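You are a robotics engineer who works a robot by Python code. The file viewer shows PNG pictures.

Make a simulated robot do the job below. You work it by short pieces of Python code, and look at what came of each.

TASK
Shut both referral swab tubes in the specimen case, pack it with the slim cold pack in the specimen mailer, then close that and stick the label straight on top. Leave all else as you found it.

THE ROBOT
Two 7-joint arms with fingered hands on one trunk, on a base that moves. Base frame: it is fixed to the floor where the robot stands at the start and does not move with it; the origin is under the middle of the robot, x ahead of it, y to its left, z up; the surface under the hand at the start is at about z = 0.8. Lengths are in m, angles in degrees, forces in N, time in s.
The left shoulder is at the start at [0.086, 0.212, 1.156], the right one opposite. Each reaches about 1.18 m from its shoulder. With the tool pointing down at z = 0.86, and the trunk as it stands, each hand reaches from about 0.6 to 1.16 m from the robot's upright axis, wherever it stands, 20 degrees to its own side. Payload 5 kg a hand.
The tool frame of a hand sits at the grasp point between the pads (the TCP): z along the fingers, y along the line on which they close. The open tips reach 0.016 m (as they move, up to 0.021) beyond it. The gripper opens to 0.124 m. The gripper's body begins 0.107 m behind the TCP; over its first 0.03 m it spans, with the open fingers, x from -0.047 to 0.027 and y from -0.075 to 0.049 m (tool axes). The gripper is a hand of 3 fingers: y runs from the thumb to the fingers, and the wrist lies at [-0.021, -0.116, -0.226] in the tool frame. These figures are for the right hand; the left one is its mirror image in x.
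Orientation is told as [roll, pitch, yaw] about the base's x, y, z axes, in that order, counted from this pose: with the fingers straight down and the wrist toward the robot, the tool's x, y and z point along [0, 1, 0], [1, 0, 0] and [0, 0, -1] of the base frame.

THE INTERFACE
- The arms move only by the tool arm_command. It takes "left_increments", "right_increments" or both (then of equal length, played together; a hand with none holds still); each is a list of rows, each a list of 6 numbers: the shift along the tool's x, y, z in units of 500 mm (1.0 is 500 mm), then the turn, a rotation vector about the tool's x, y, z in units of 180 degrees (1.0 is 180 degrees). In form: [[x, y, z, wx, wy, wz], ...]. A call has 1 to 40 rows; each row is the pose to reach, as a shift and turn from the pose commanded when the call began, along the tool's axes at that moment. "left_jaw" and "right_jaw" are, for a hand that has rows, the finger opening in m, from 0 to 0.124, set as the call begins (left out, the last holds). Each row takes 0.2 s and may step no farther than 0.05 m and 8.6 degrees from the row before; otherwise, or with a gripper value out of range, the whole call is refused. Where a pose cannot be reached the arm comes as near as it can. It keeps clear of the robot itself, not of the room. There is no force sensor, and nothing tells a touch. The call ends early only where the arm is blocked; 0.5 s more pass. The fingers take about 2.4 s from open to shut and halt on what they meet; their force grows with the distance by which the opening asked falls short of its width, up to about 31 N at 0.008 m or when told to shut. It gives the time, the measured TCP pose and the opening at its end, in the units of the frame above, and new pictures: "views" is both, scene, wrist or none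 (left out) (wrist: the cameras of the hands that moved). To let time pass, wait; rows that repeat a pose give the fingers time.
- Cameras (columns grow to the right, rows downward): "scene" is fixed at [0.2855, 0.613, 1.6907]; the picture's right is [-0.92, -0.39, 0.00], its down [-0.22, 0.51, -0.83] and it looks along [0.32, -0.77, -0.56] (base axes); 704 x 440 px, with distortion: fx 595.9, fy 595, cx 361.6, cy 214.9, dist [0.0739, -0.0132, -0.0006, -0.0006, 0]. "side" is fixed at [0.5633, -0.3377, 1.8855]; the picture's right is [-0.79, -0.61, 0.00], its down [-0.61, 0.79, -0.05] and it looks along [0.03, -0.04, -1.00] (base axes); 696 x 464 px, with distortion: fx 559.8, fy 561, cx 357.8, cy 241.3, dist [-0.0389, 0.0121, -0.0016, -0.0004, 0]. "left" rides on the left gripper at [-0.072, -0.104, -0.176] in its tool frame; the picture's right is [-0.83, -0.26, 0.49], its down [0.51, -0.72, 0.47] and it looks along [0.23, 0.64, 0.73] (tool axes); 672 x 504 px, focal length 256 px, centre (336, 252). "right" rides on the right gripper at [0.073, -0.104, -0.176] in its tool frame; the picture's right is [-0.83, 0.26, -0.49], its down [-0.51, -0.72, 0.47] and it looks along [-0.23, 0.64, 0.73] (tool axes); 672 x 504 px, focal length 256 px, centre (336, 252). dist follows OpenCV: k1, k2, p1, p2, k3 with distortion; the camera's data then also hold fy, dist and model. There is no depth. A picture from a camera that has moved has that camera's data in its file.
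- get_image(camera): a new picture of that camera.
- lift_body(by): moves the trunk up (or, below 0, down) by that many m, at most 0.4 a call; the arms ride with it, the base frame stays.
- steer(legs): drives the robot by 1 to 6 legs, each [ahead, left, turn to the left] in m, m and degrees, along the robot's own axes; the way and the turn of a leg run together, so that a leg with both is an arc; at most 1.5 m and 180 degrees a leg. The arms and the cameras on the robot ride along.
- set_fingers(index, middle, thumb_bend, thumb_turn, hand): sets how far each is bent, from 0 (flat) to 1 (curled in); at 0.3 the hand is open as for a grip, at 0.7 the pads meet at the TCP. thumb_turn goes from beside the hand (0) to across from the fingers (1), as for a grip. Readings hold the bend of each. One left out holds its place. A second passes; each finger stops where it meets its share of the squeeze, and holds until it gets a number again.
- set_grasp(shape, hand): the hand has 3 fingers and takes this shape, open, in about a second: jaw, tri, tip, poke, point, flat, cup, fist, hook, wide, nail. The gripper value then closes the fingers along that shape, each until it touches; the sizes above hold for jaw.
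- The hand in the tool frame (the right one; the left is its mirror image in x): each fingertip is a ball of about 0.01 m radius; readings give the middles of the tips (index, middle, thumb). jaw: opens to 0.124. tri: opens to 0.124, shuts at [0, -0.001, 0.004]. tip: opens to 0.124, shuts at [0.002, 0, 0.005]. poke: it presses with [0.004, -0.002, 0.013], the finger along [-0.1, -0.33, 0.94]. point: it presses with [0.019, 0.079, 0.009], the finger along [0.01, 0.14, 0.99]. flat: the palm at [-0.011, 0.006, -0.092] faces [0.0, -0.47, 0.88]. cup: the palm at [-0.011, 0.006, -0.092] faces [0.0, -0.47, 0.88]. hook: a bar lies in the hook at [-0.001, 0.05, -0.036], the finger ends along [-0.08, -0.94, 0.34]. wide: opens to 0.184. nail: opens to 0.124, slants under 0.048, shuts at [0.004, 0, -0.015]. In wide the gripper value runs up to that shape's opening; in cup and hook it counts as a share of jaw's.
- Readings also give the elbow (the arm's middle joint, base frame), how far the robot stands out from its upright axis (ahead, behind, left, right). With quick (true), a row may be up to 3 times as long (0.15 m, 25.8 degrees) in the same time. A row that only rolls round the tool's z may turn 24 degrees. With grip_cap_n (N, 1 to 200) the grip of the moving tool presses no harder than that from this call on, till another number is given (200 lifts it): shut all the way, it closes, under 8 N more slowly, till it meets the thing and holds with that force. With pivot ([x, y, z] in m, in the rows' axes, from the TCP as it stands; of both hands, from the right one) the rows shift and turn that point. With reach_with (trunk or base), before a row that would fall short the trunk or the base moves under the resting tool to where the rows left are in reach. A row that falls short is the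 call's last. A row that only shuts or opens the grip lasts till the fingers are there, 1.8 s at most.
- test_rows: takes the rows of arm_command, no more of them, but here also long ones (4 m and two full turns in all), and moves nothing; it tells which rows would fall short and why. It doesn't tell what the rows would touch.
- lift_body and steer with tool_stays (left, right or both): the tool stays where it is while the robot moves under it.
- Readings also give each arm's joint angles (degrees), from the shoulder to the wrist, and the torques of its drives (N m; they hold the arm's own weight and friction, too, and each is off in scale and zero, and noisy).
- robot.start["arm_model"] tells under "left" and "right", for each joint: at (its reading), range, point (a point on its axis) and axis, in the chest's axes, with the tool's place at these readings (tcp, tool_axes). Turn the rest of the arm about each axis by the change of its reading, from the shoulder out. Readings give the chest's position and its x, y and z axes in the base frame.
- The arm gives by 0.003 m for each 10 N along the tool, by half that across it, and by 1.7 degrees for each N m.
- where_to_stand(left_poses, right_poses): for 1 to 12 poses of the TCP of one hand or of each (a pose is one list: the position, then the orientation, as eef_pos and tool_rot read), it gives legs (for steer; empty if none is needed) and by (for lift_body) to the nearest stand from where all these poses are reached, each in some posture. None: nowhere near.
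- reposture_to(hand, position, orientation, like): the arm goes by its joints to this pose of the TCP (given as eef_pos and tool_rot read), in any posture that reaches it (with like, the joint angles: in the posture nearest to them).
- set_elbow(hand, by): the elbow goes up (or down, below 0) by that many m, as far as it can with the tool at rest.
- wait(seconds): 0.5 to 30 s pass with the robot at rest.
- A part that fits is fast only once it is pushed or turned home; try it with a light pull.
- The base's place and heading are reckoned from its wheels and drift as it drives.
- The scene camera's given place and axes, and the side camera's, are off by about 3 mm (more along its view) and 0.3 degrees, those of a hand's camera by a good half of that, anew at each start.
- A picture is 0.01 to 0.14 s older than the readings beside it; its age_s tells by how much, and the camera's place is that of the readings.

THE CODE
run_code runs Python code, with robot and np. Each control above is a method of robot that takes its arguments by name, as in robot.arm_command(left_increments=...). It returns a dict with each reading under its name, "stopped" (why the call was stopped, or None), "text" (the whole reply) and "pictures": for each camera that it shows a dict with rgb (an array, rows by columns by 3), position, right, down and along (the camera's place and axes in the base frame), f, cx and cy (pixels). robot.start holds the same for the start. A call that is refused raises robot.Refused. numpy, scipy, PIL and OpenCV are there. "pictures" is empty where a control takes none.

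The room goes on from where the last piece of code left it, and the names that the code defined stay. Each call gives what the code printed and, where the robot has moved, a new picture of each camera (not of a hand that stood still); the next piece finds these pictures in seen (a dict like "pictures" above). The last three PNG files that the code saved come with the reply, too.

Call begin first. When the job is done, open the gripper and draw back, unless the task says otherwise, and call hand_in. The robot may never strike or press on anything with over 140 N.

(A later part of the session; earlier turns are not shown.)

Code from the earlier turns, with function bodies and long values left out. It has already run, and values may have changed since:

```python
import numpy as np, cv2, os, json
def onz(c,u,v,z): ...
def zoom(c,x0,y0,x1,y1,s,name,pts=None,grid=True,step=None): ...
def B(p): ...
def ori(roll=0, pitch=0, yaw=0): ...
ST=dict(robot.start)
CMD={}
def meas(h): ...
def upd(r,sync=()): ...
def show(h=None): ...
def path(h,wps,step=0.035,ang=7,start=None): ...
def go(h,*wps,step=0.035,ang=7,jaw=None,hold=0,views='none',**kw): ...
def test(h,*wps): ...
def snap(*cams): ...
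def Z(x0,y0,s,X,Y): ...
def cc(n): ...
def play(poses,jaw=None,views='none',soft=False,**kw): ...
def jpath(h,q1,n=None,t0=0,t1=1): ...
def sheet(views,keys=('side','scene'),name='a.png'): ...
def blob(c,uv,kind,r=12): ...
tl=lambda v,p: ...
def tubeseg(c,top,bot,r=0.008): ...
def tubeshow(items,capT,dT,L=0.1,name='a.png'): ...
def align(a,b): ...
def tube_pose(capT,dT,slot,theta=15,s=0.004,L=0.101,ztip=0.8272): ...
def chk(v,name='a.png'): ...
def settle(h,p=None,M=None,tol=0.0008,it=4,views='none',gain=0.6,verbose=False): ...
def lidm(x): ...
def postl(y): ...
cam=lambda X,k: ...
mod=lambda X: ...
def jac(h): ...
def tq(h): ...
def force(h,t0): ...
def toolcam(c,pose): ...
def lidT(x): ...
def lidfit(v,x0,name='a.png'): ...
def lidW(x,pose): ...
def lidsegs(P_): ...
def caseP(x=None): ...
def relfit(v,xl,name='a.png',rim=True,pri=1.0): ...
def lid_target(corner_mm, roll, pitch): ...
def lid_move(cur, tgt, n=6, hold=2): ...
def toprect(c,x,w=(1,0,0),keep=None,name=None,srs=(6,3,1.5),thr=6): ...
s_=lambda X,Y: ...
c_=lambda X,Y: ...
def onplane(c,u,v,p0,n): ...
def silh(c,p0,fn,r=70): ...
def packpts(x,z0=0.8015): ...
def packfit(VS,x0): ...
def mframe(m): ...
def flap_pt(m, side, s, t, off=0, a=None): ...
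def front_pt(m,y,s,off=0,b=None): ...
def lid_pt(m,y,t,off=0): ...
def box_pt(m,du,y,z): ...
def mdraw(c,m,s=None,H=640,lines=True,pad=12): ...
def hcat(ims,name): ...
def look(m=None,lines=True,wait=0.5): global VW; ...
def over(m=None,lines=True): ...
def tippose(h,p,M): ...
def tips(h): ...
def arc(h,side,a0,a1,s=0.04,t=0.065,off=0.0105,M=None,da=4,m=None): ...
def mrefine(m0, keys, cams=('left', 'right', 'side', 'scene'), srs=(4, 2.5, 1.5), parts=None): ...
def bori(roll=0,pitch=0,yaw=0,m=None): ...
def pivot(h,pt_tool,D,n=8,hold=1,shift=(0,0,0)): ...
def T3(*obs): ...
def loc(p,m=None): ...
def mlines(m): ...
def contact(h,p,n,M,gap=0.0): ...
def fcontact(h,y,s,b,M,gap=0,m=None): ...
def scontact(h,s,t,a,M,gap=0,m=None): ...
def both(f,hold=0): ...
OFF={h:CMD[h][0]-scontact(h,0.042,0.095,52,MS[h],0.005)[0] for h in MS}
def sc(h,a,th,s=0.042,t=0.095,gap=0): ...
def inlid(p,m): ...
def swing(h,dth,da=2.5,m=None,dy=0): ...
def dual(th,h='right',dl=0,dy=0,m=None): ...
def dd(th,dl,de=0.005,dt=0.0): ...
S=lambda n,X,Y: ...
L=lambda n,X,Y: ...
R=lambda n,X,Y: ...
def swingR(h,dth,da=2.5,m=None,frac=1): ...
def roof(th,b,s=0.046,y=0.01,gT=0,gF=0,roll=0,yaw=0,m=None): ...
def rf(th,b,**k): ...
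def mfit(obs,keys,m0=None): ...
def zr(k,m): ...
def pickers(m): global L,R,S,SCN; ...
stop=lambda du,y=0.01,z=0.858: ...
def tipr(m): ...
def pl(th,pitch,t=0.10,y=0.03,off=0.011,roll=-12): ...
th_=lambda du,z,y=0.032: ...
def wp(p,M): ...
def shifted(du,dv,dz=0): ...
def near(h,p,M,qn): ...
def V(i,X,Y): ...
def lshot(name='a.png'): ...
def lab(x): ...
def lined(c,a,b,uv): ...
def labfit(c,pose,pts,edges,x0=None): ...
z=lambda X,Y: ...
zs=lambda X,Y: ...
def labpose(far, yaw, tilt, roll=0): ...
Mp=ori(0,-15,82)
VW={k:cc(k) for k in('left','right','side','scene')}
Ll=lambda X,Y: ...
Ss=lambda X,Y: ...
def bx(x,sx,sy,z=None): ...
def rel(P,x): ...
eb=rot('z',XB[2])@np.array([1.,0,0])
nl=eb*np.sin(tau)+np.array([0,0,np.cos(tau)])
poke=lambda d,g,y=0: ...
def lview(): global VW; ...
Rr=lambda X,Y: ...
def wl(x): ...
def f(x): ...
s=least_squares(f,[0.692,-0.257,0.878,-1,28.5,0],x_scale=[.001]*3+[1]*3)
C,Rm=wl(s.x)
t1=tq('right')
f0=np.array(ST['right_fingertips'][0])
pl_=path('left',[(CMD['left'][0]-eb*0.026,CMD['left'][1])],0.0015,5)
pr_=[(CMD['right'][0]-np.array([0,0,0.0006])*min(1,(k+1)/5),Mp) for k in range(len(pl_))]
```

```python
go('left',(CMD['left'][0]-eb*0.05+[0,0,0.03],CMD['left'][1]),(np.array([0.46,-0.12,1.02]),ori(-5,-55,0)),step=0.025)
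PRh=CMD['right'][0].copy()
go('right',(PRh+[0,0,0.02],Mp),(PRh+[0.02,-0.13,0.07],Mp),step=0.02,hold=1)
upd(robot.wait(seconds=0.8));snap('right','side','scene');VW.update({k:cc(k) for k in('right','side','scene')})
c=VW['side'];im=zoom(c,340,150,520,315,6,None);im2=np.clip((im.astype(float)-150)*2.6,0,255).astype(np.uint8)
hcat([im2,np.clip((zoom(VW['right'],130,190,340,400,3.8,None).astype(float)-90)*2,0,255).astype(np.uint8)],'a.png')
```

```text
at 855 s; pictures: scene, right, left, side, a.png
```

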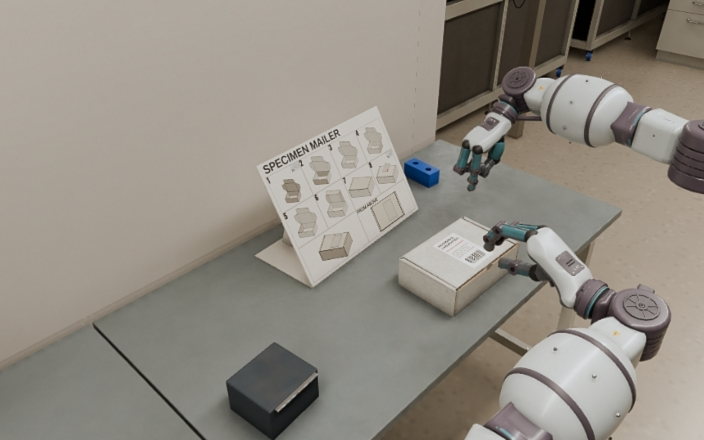

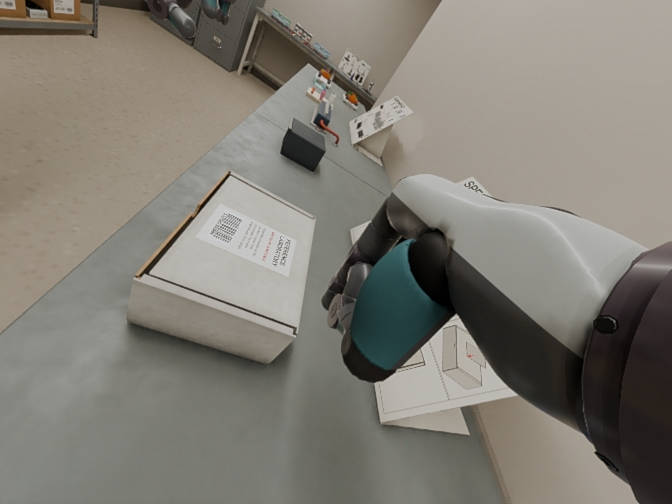

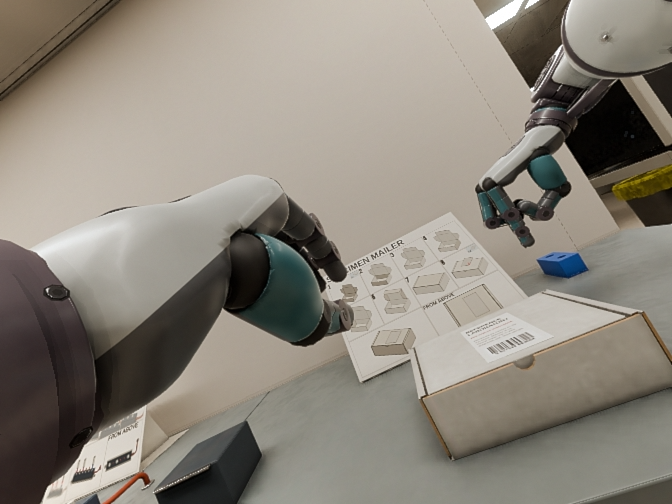

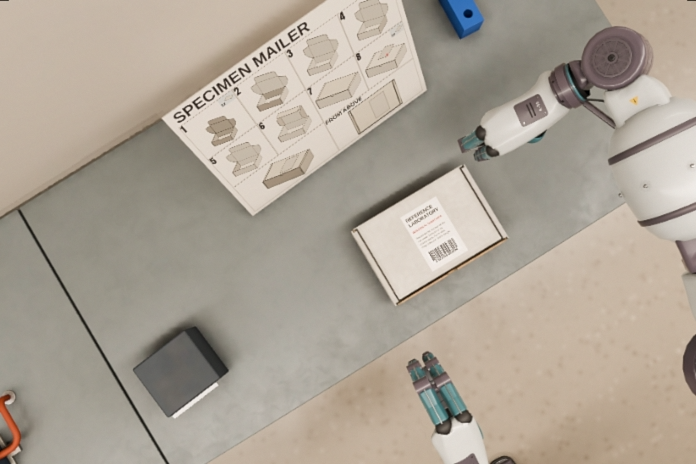

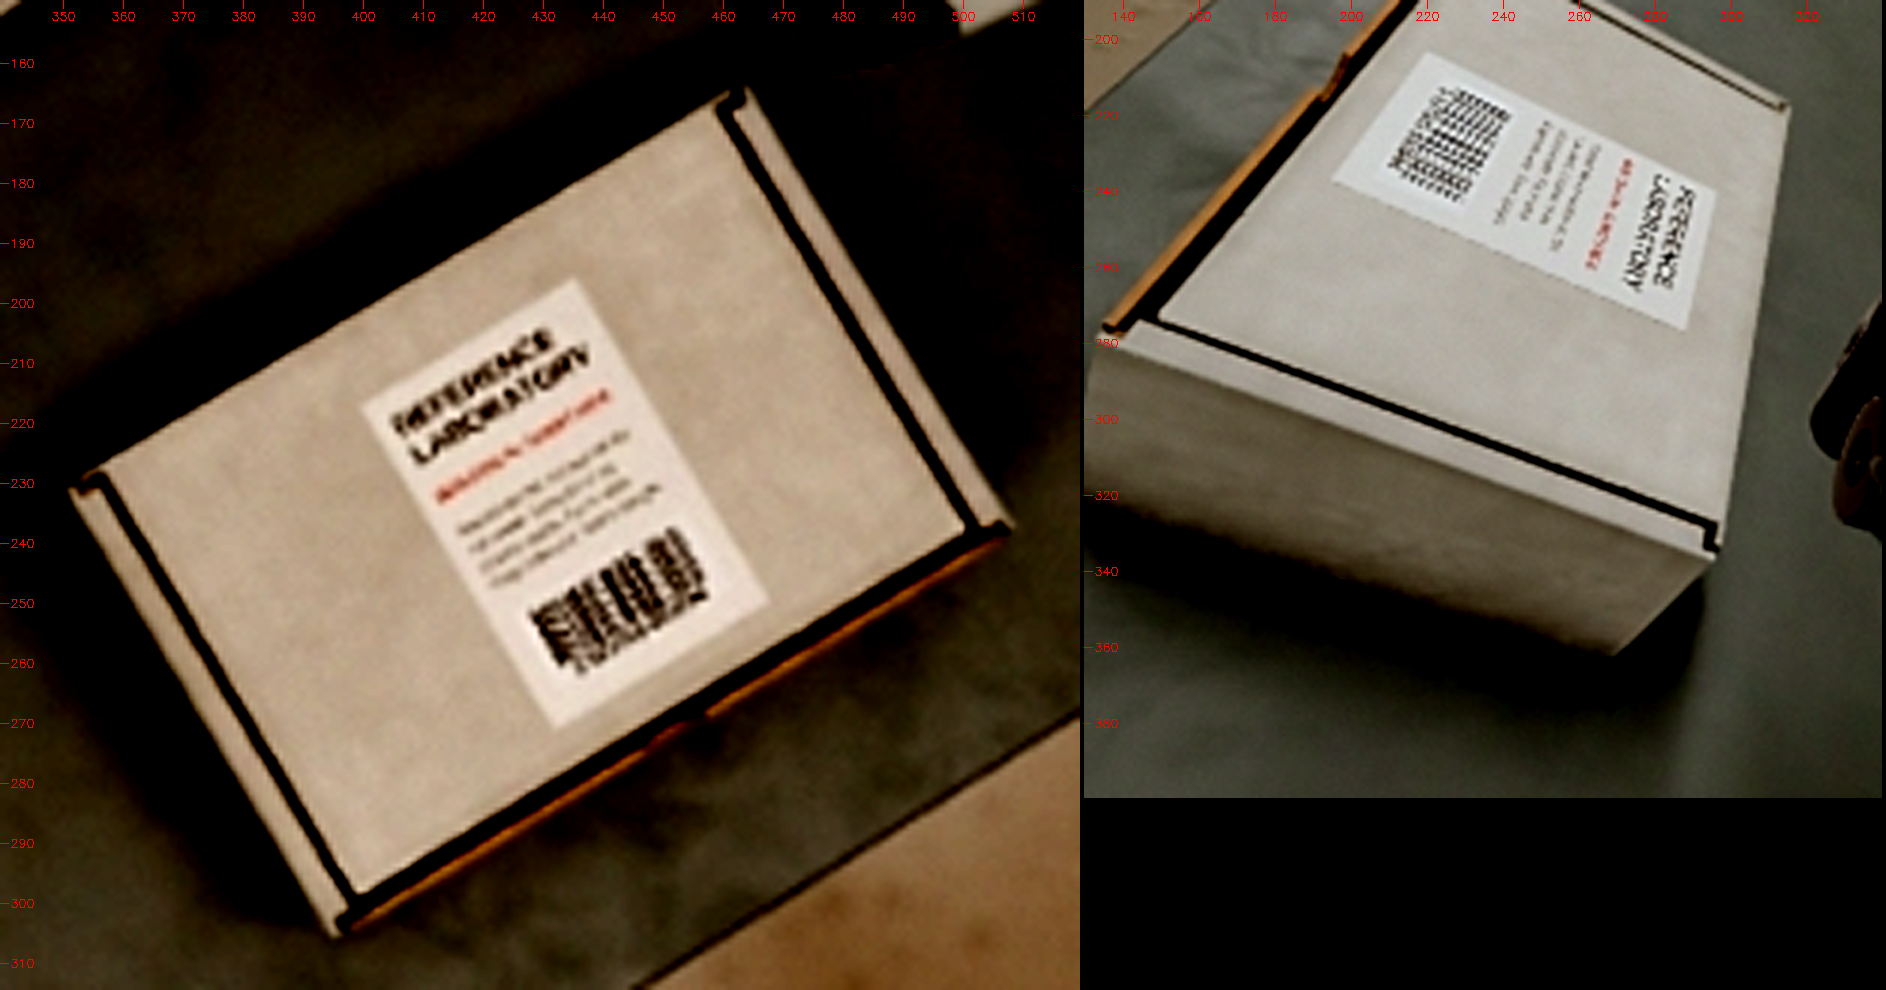

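```python
def rectpose(P):
    P=np.array(P);c=P.mean(0);a=(P[0]+P[1]-P[2]-P[3])/2;b=(P[0]+P[3]-P[1]-P[2])/2  # order: far-left, far-right, near-right, near-left
    return c,np.degrees(np.arctan2(a[1],a[0])),np.degrees(np.arctan2(-b[0],b[1])),np.linalg.norm(a),np.linalg.norm(b)
Ss=lambda X,Y:onz(VW['side'],*Z(340,150,6,X,Y),0.877)
lb=rectpose([Ss(359,404),Ss(575,276),Ss(770,603),Ss(555,731)]);ld=rectpose([Ss(108,470),Ss(716,100),Ss(969,530),Ss(358,900)]);bxx=rectpose([Ss(68,488),Ss(748,86),Ss(1017,527),Ss(332,940)])
print(lb,ld,bxx,sep='\n');print('label - lid',lb[0]-ld[0],'label - box',lb[0]-bxx[0])
Rr=lambda X,Y:onz(VW['right'],*Z(130,190,3.8,X-1084,Y),0.876)
LR=[Rr(1717,191),Rr(1687,331),Rr(1331,181),Rr(1427,51)];print(rectpose(LR))
```

```text
(array([ 0.6298, -0.2541,  0.877 ]), np.float64(-0.841462889763153), np.float64(-0.9459289453569131), np.float64(0.11492955106614784), np.float64(0.07600730549463162))
(array([ 0.635, -0.248,  0.877]), np.float64(-1.3865709486448377), np.float64(-0.38658669325854705), np.float64(0.1503667099247727), np.float64(0.2162719289479625))
(array([ 0.6318, -0.2474,  0.877 ]), np.float64(-0.8674156353111746), np.float64(-0.8110169488969993), np.float64(0.15694075972264507), np.float64(0.2410977522508866))
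label - lid [-0.0052 -0.0061  0.    ] label - box [-0.002  -0.0067  0.    ]
(array([ 0.6315, -0.2583,  0.876 ]), np.float64(0.8286309092115388), np.float64(0.0003849563909324465), np.float64(0.11427158105508163), np.float64(0.07649167152815708))
at 855 s; pictures: none, as the robot has not moved
```

```python
LCn=np.array([0.6315,-0.2583,0.876]);ti=np.array([0.0048,0.001,0.0048])
def press(dx,dy,Fm=11,hold=2.0):
    q=LCn+[dx,dy,0];P=lambda z:(np.r_[q[:2],z]-Mp@ti+OFF['right'],Mp)
    go('right',P(0.90),step=0.02);go('right',P(0.890),step=0.005,hold=2);t=tq('right');z=0.8875
    while z>0.8745:
        z-=0.002;go('right',P(z),hold=2);F=force('right',t)
        if F[2]>Fm:break
    upd(robot.wait(seconds=hold));print((dx,dy),'z',round(z,4),'F',force('right',t).round(1),tips('right')[0])
    go('right',P(0.90),step=0.006)
go('right',(LCn+[0,-0.02,0.06]-Mp@ti,Mp),step=0.03)
press(0,0)
C=lview()
hcat([zoom(VW['scene'],390,205,530,320,6,None),zoom(VW['right'],120,190,420,420,3.3,None)],'a.png')
```

```text
(0, 0) z 0.8755 F [ 1.9  1.2 11.3] [ 0.6316 -0.2605  0.8841]
at 868 s; pictures: scene, right, side, b.png, a.png
```

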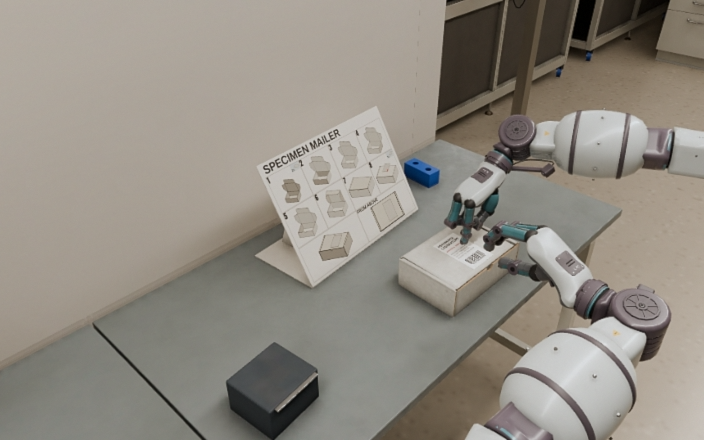

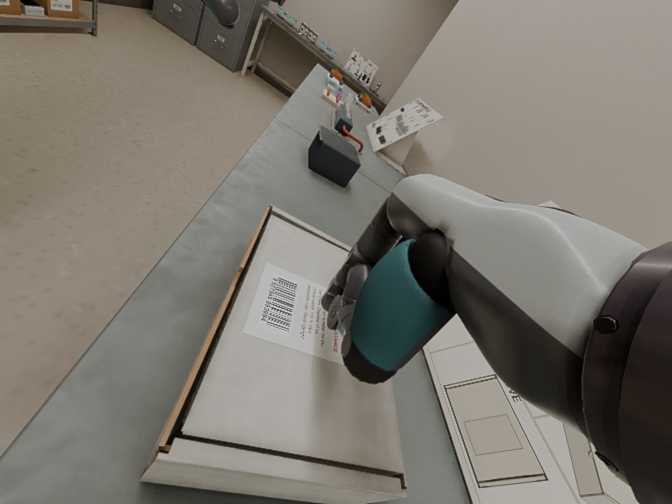

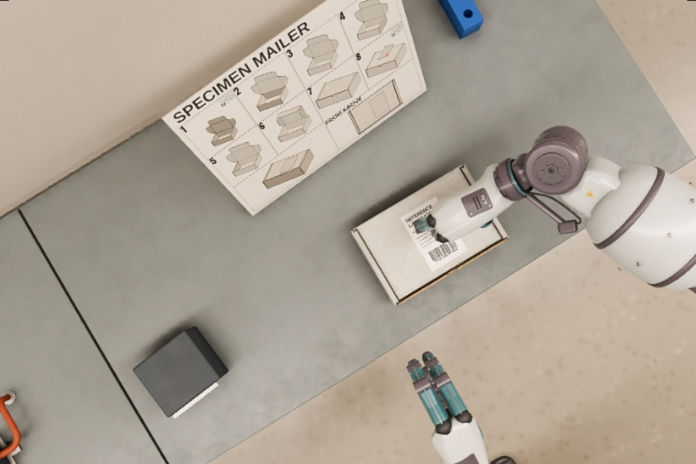

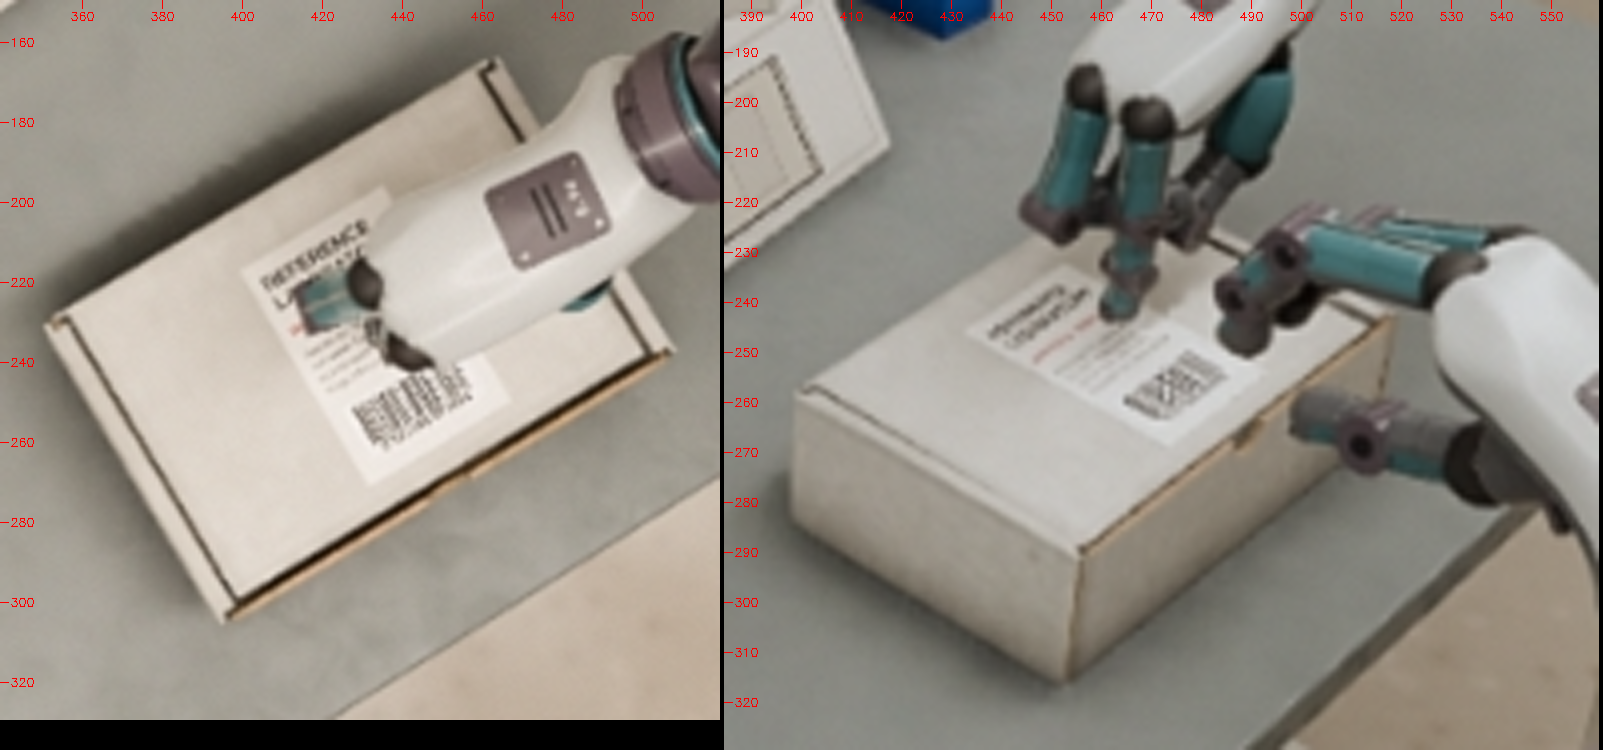

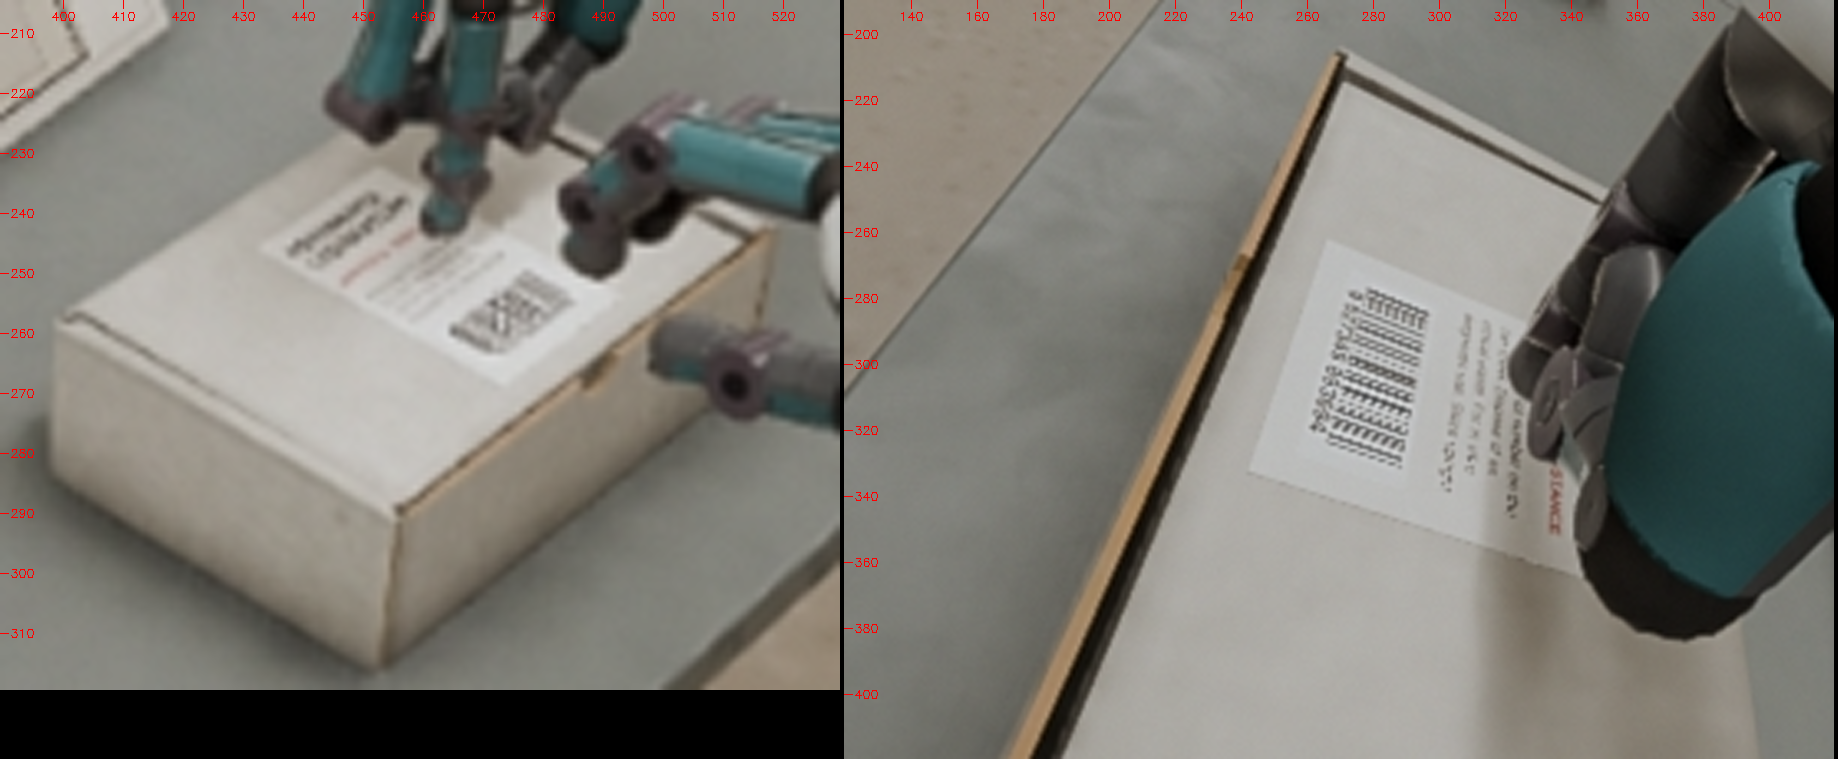

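```python
for dx,dy,Fm in [(0.043,0.025,11),(0.043,-0.025,11),(0.0,-0.025,9),(-0.043,-0.025,6.5),(-0.043,0.025,6.5),(0.0,0.025,9)]:
    press(dx,dy,Fm,1.2)
go('right',(LCn+[0.06,-0.14,0.085],Mp),step=0.025,hold=1)
upd(robot.wait(seconds=1));snap('left','right','side','scene');VW={k:cc(k) for k in('left','right','side','scene')}
hcat([zoom(VW['side'],340,150,520,315,5,None),zoom(VW['right'],115,160,330,375,4,None)],'a.png');hcat([zoom(VW['left'],400,270,672,470,4,None),zoom(VW['scene'],390,205,530,320,5,None)],'b.png')
```

```text
(0.043, 0.025) z 0.8755 F [ 0.5 -1.7 13.2] [ 0.6721 -0.2354  0.8828]
(0.043, -0.025) z 0.8755 F [-2.2 -3.2 12.9] [ 0.6713 -0.2844  0.8854]
(0.0, -0.025) z 0.8755 F [-1.2 -0.2 10.3] [ 0.6312 -0.2872  0.8835]
(-0.043, -0.025) z 0.8775 F [ 0.8 -0.5  6.7] [ 0.5884 -0.2871  0.8816]
(-0.043, 0.025) z 0.8755 F [1.4 0.2 7.6] [ 0.5885 -0.2353  0.8815]
(0.0, 0.025) z 0.8735 F [ 0.9  0.4 11.8] [ 0.6316 -0.2372  0.8827]
at 928 s; pictures: scene, right, side, a.png, b.png
```

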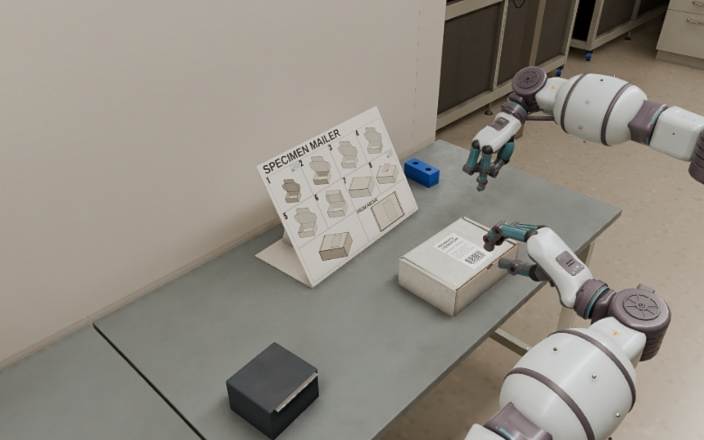

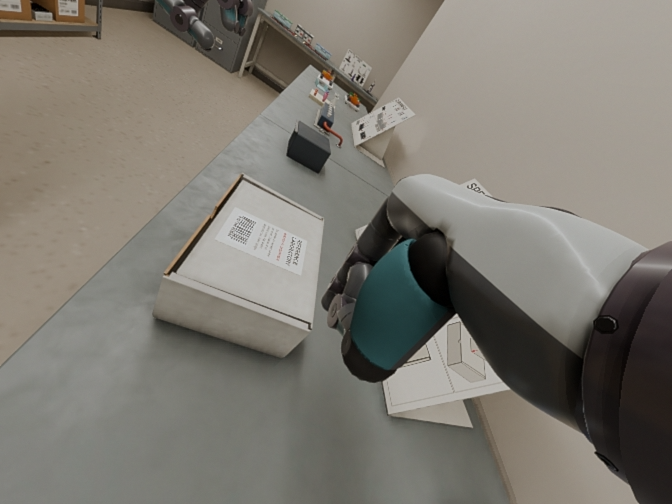

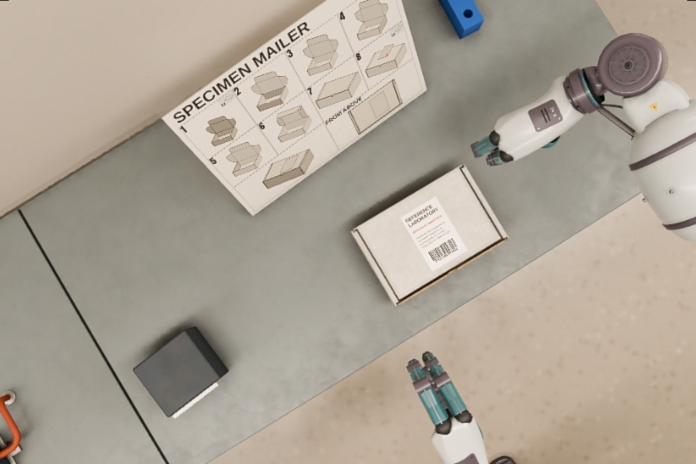

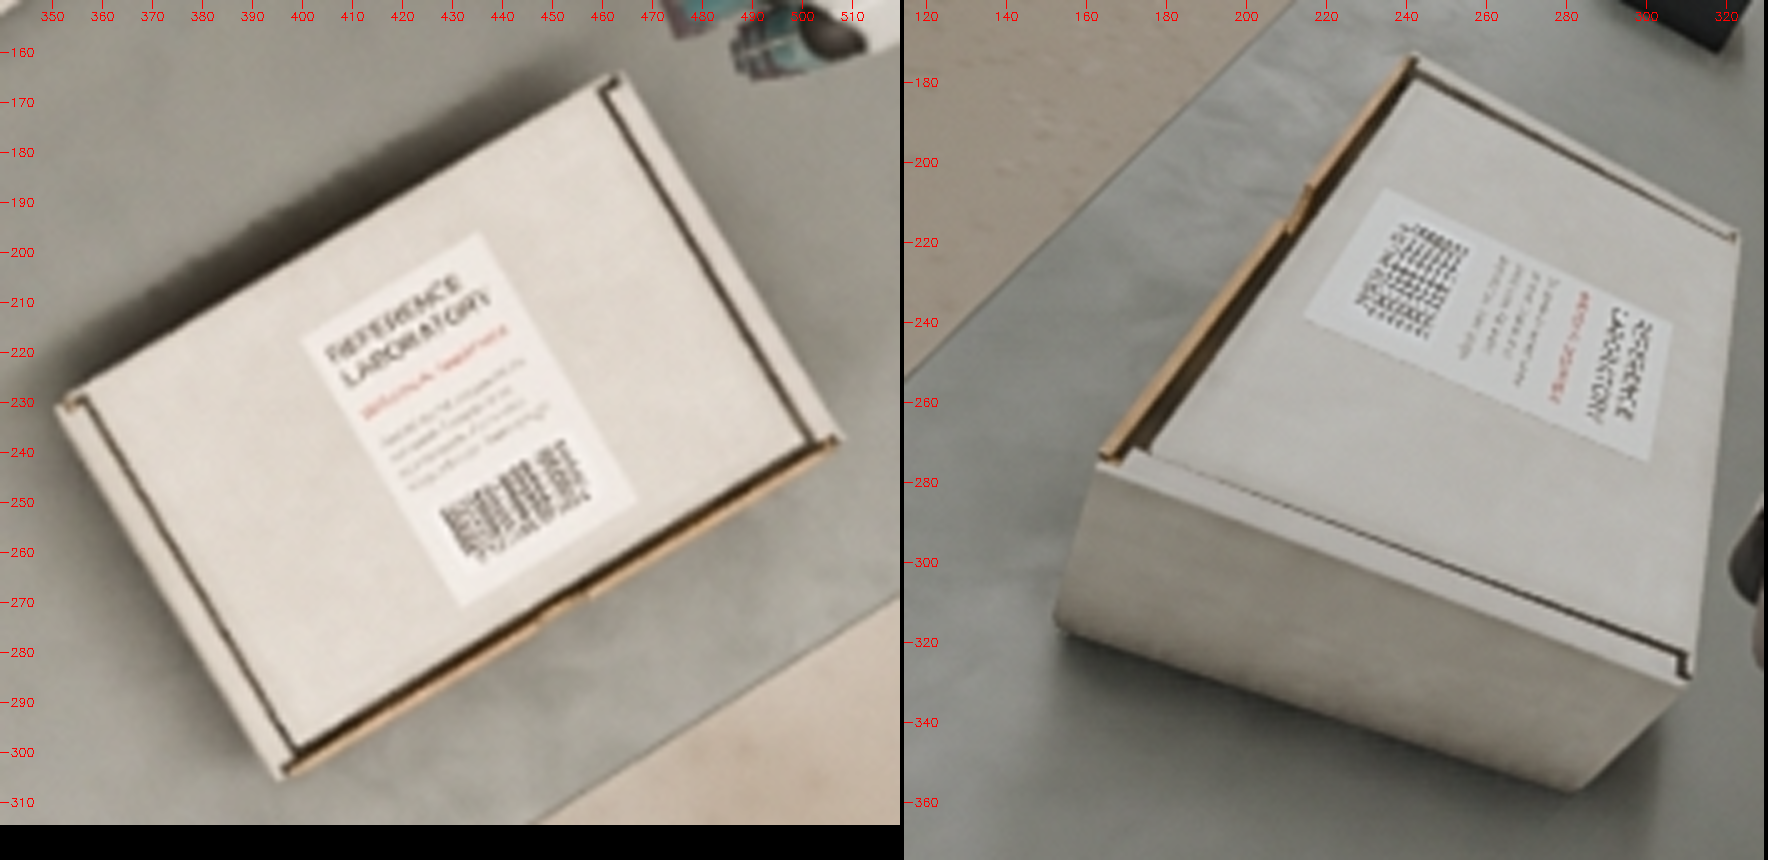

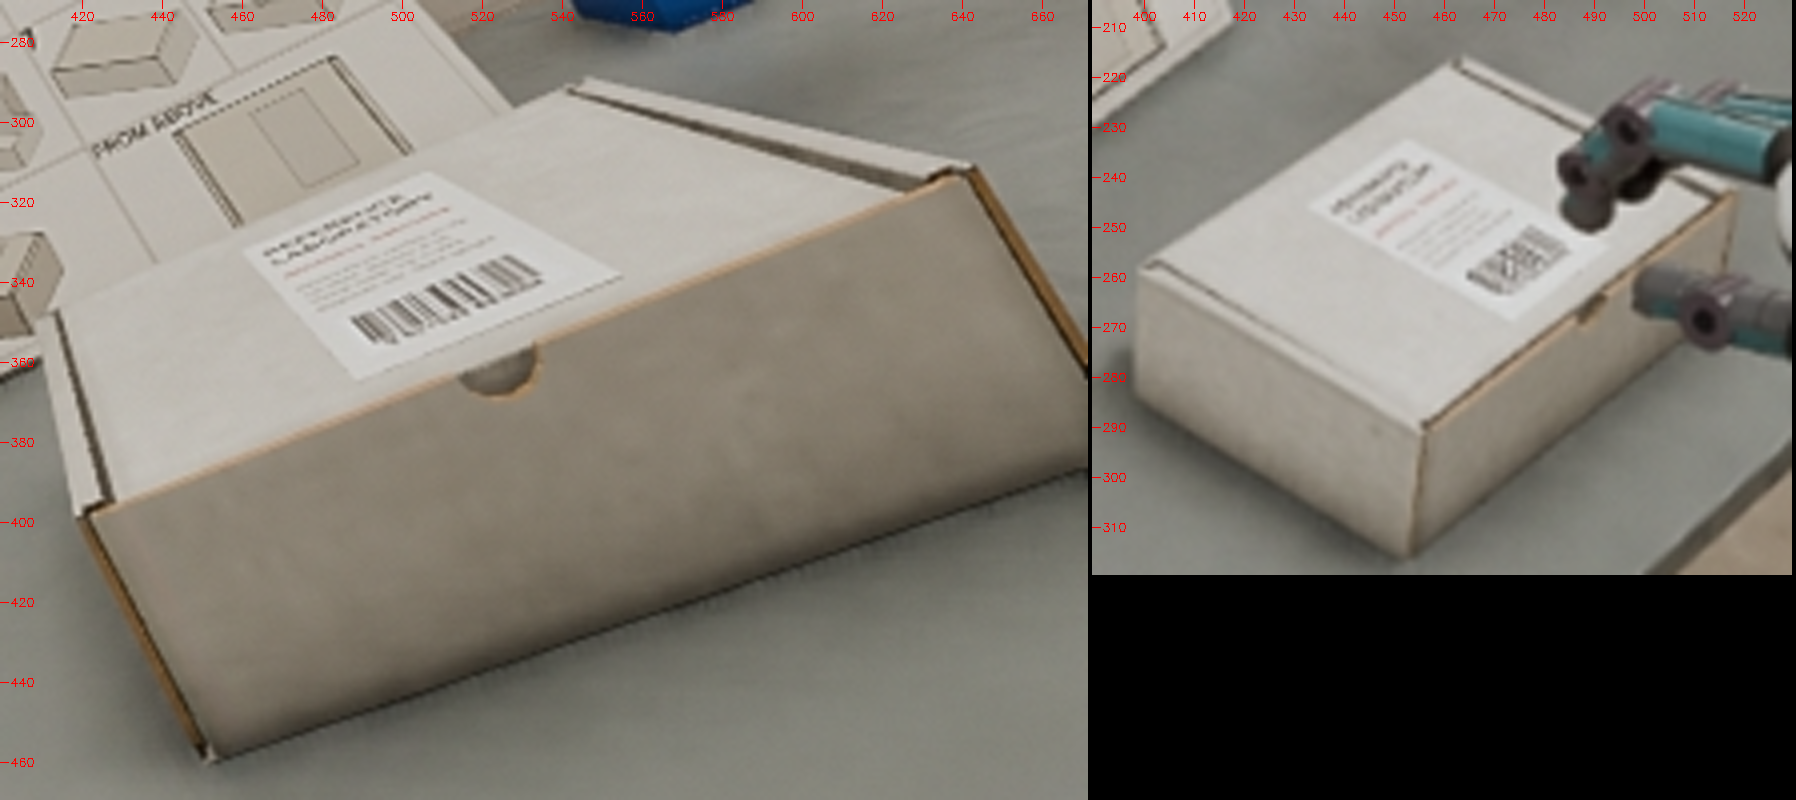

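```python
S0=VW['side']['rgb'].copy()
P=lambda dx,dy,z:(np.r_[LCn[:2]+[dx,dy],z]-Mp@ti+OFF['right'],Mp)
go('right',P(0,-0.02,0.93),P(0,0,0.895),step=0.025);go('right',P(0,0,0.888),step=0.004,hold=2);t=tq('right');z=0.886
while z>0.876:
    z-=0.001;go('right',P(0,0,z),hold=2);F=force('right',t)
    if F[2]>2.5:break
print(z,F)
go('right',P(0.004,0.005,z),step=0.001,hold=2);print(force('right',t))
go('right',P(0.004,0.005,0.90),step=0.004);go('right',(LCn+[0.06,-0.14,0.085],Mp),step=0.025,hold=1)
upd(robot.wait(seconds=1));snap('side');S1=cc('side')['rgb']
from scipy.optimize import minimize
def shift(a,b,box):
    x0,y0,x1,y1=box;A=cv2.cvtColor(a[y0:y1,x0:x1],cv2.COLOR_RGB2GRAY).astype(np.float32);Bm=cv2.cvtColor(b[y0:y1,x0:x1],cv2.COLOR_RGB2GRAY).astype(np.float32)
    Wm=np.eye(2,3,dtype=np.float32);cv2.findTransformECC(A,Bm,Wm,cv2.MOTION_TRANSLATION,(3,100,1e-6));return Wm[:,2].round(2)
for n,bb in dict(text=(403,203,443,230),bar=(424,235,462,265),RL=(345,218,375,250),FL=(380,285,415,312),FR=(485,222,515,252),RR=(445,158,470,185)).items(): print(n,shift(S0,S1,bb))
hcat([zoom(S0,340,150,520,315,5,None),zoom(S1,340,150,520,315,5,None)],'a.png')
```

```text
0.88 [ 0.4911 -0.5445  3.0551]
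[-1.19   -2.0229  4.1372]
text [-0.02 -0.02]
bar [ 0.   -0.01]
RL [-0.03 -0.04]
FL [-0.   -0.02]
FR [-0.01 -0.06]
RR [ 0.02 -0.03]
at 941 s; pictures: scene, side, a.png
```

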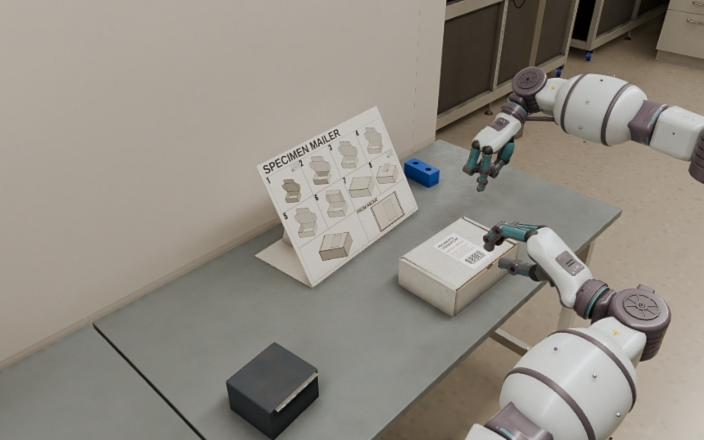

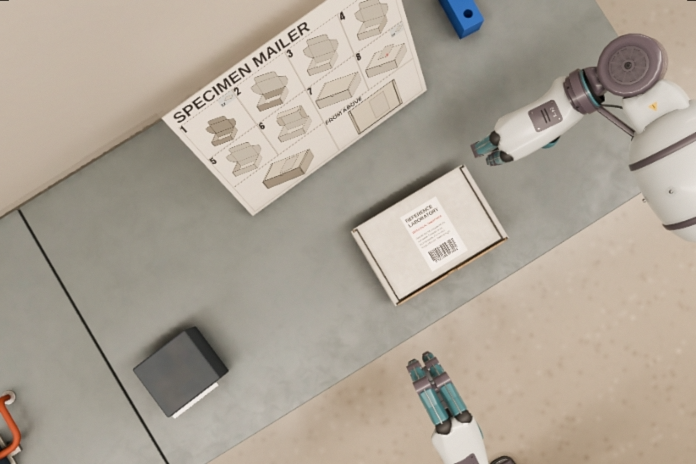

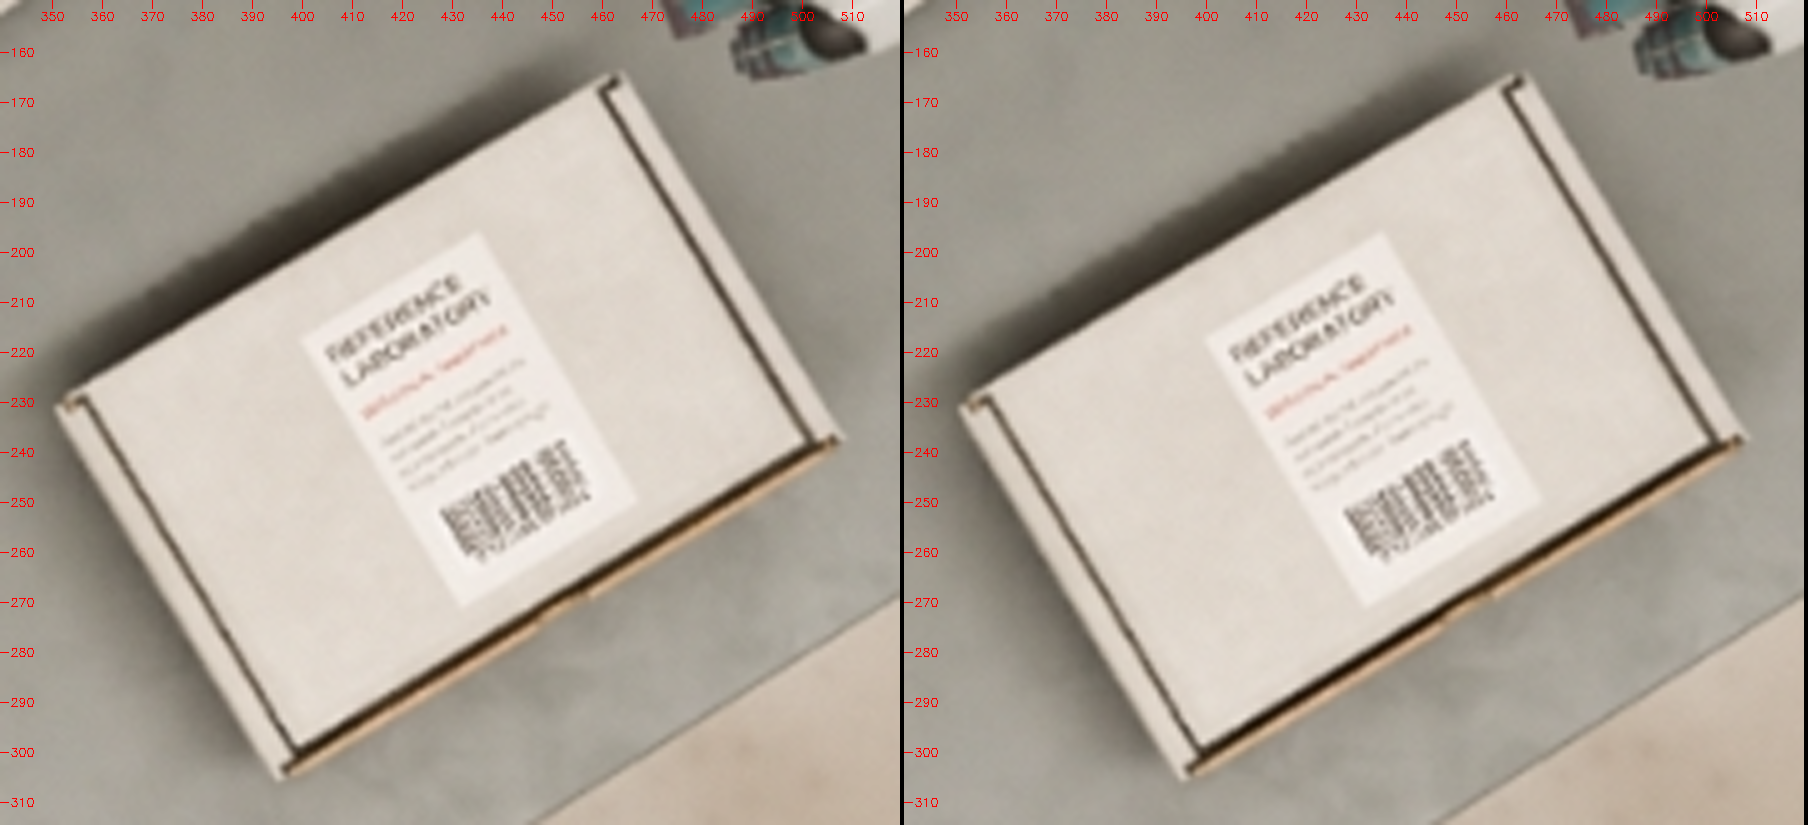

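```python
w=[(np.array([0.58,-0.50,1.04]),ori(0,-25,75)),(np.array([0.42,-0.48,1.06]),ori(0,-30,70))]
r=test('right',*w)
if 'every row' in r['text']: go('right',*w,step=0.035)
upd(robot.set_grasp(shape='jaw',hand='right'))
w=[(np.array([0.42,0.0,1.08]),ori(-5,-40,0))]
r=test('left',*w)
if 'every row' in r['text']: go('left',*w,step=0.035)
play({h:[CMD[h]]*10 for h in('left','right')},{'left':0.124,'right':0.124})
upd(robot.wait(seconds=20));show('left');show('right')
snap('side','scene','left','right');S2=cc('side')['rgb'];st=robot.start['pictures']
for n,bb in dict(text=(403,203,443,230),bar=(424,235,462,265),RL=(345,218,375,250),FL=(380,285,415,312),FR=(485,222,515,252)).items(): print(n,shift(S1,S2,bb))
for n,bb in dict(poster=(165,40,400,190),dispenser=(128,320,200,372)).items():
    try: print(n,shift(st['side']['rgb'],S2,bb))
    except Exception as e: print(n,'n/a')
hcat([st['side']['rgb'],S2],'a.png');hcat([st['scene']['rgb'],cc('scene')['rgb']],'b.png');hcat([zoom(S2,340,150,520,315,5,None),zoom(cc('scene'),390,205,530,320,6,None)],'c.png')
```

```text
every row is in reach
right fingertips at the last pose, as now bent (base frame): [[0.219, -0.594, 1.057], [0.209, -0.631, 1.108], [0.195, -0.615, 1.102]]
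every row is in reach
left fingertips at the last pose, as now bent (base frame): [[0.413, -0.168, 1.097], [0.423, -0.146, 1.096], [0.387, -0.148, 1.072]]
left p [0.4193 0.0002 1.0797] rpy [ -5.3 -40.1   0.2] err [-0.7  0.2 -0.3] open 0.1198 q [100.5, 48.2, -70.1, 142.7, 8.2, -91.1, 80.6] elb [0.17 0.47 1.08]
right p [ 0.4203 -0.4792  1.0602] rpy [  0.  -30.   70.1] err [0.3 0.8 0.2] open 0.1187 q [111.3, 81.9, -77.7, 95.9, -29.5, 61.1, 107.4] elb [-0.07 -0.75  1.18]
text [-0.04  0.03]
bar [-0.02  0.02]
RL [-0.01 -0.03]
FL [ 0.05 -0.01]
FR [ 0.03 -0.03]
poster [ 0.02 -0.02]
dispenser [11.67 -3.21]
at 974 s; pictures: scene, right, left, side, a.png, b.png, c.png
```

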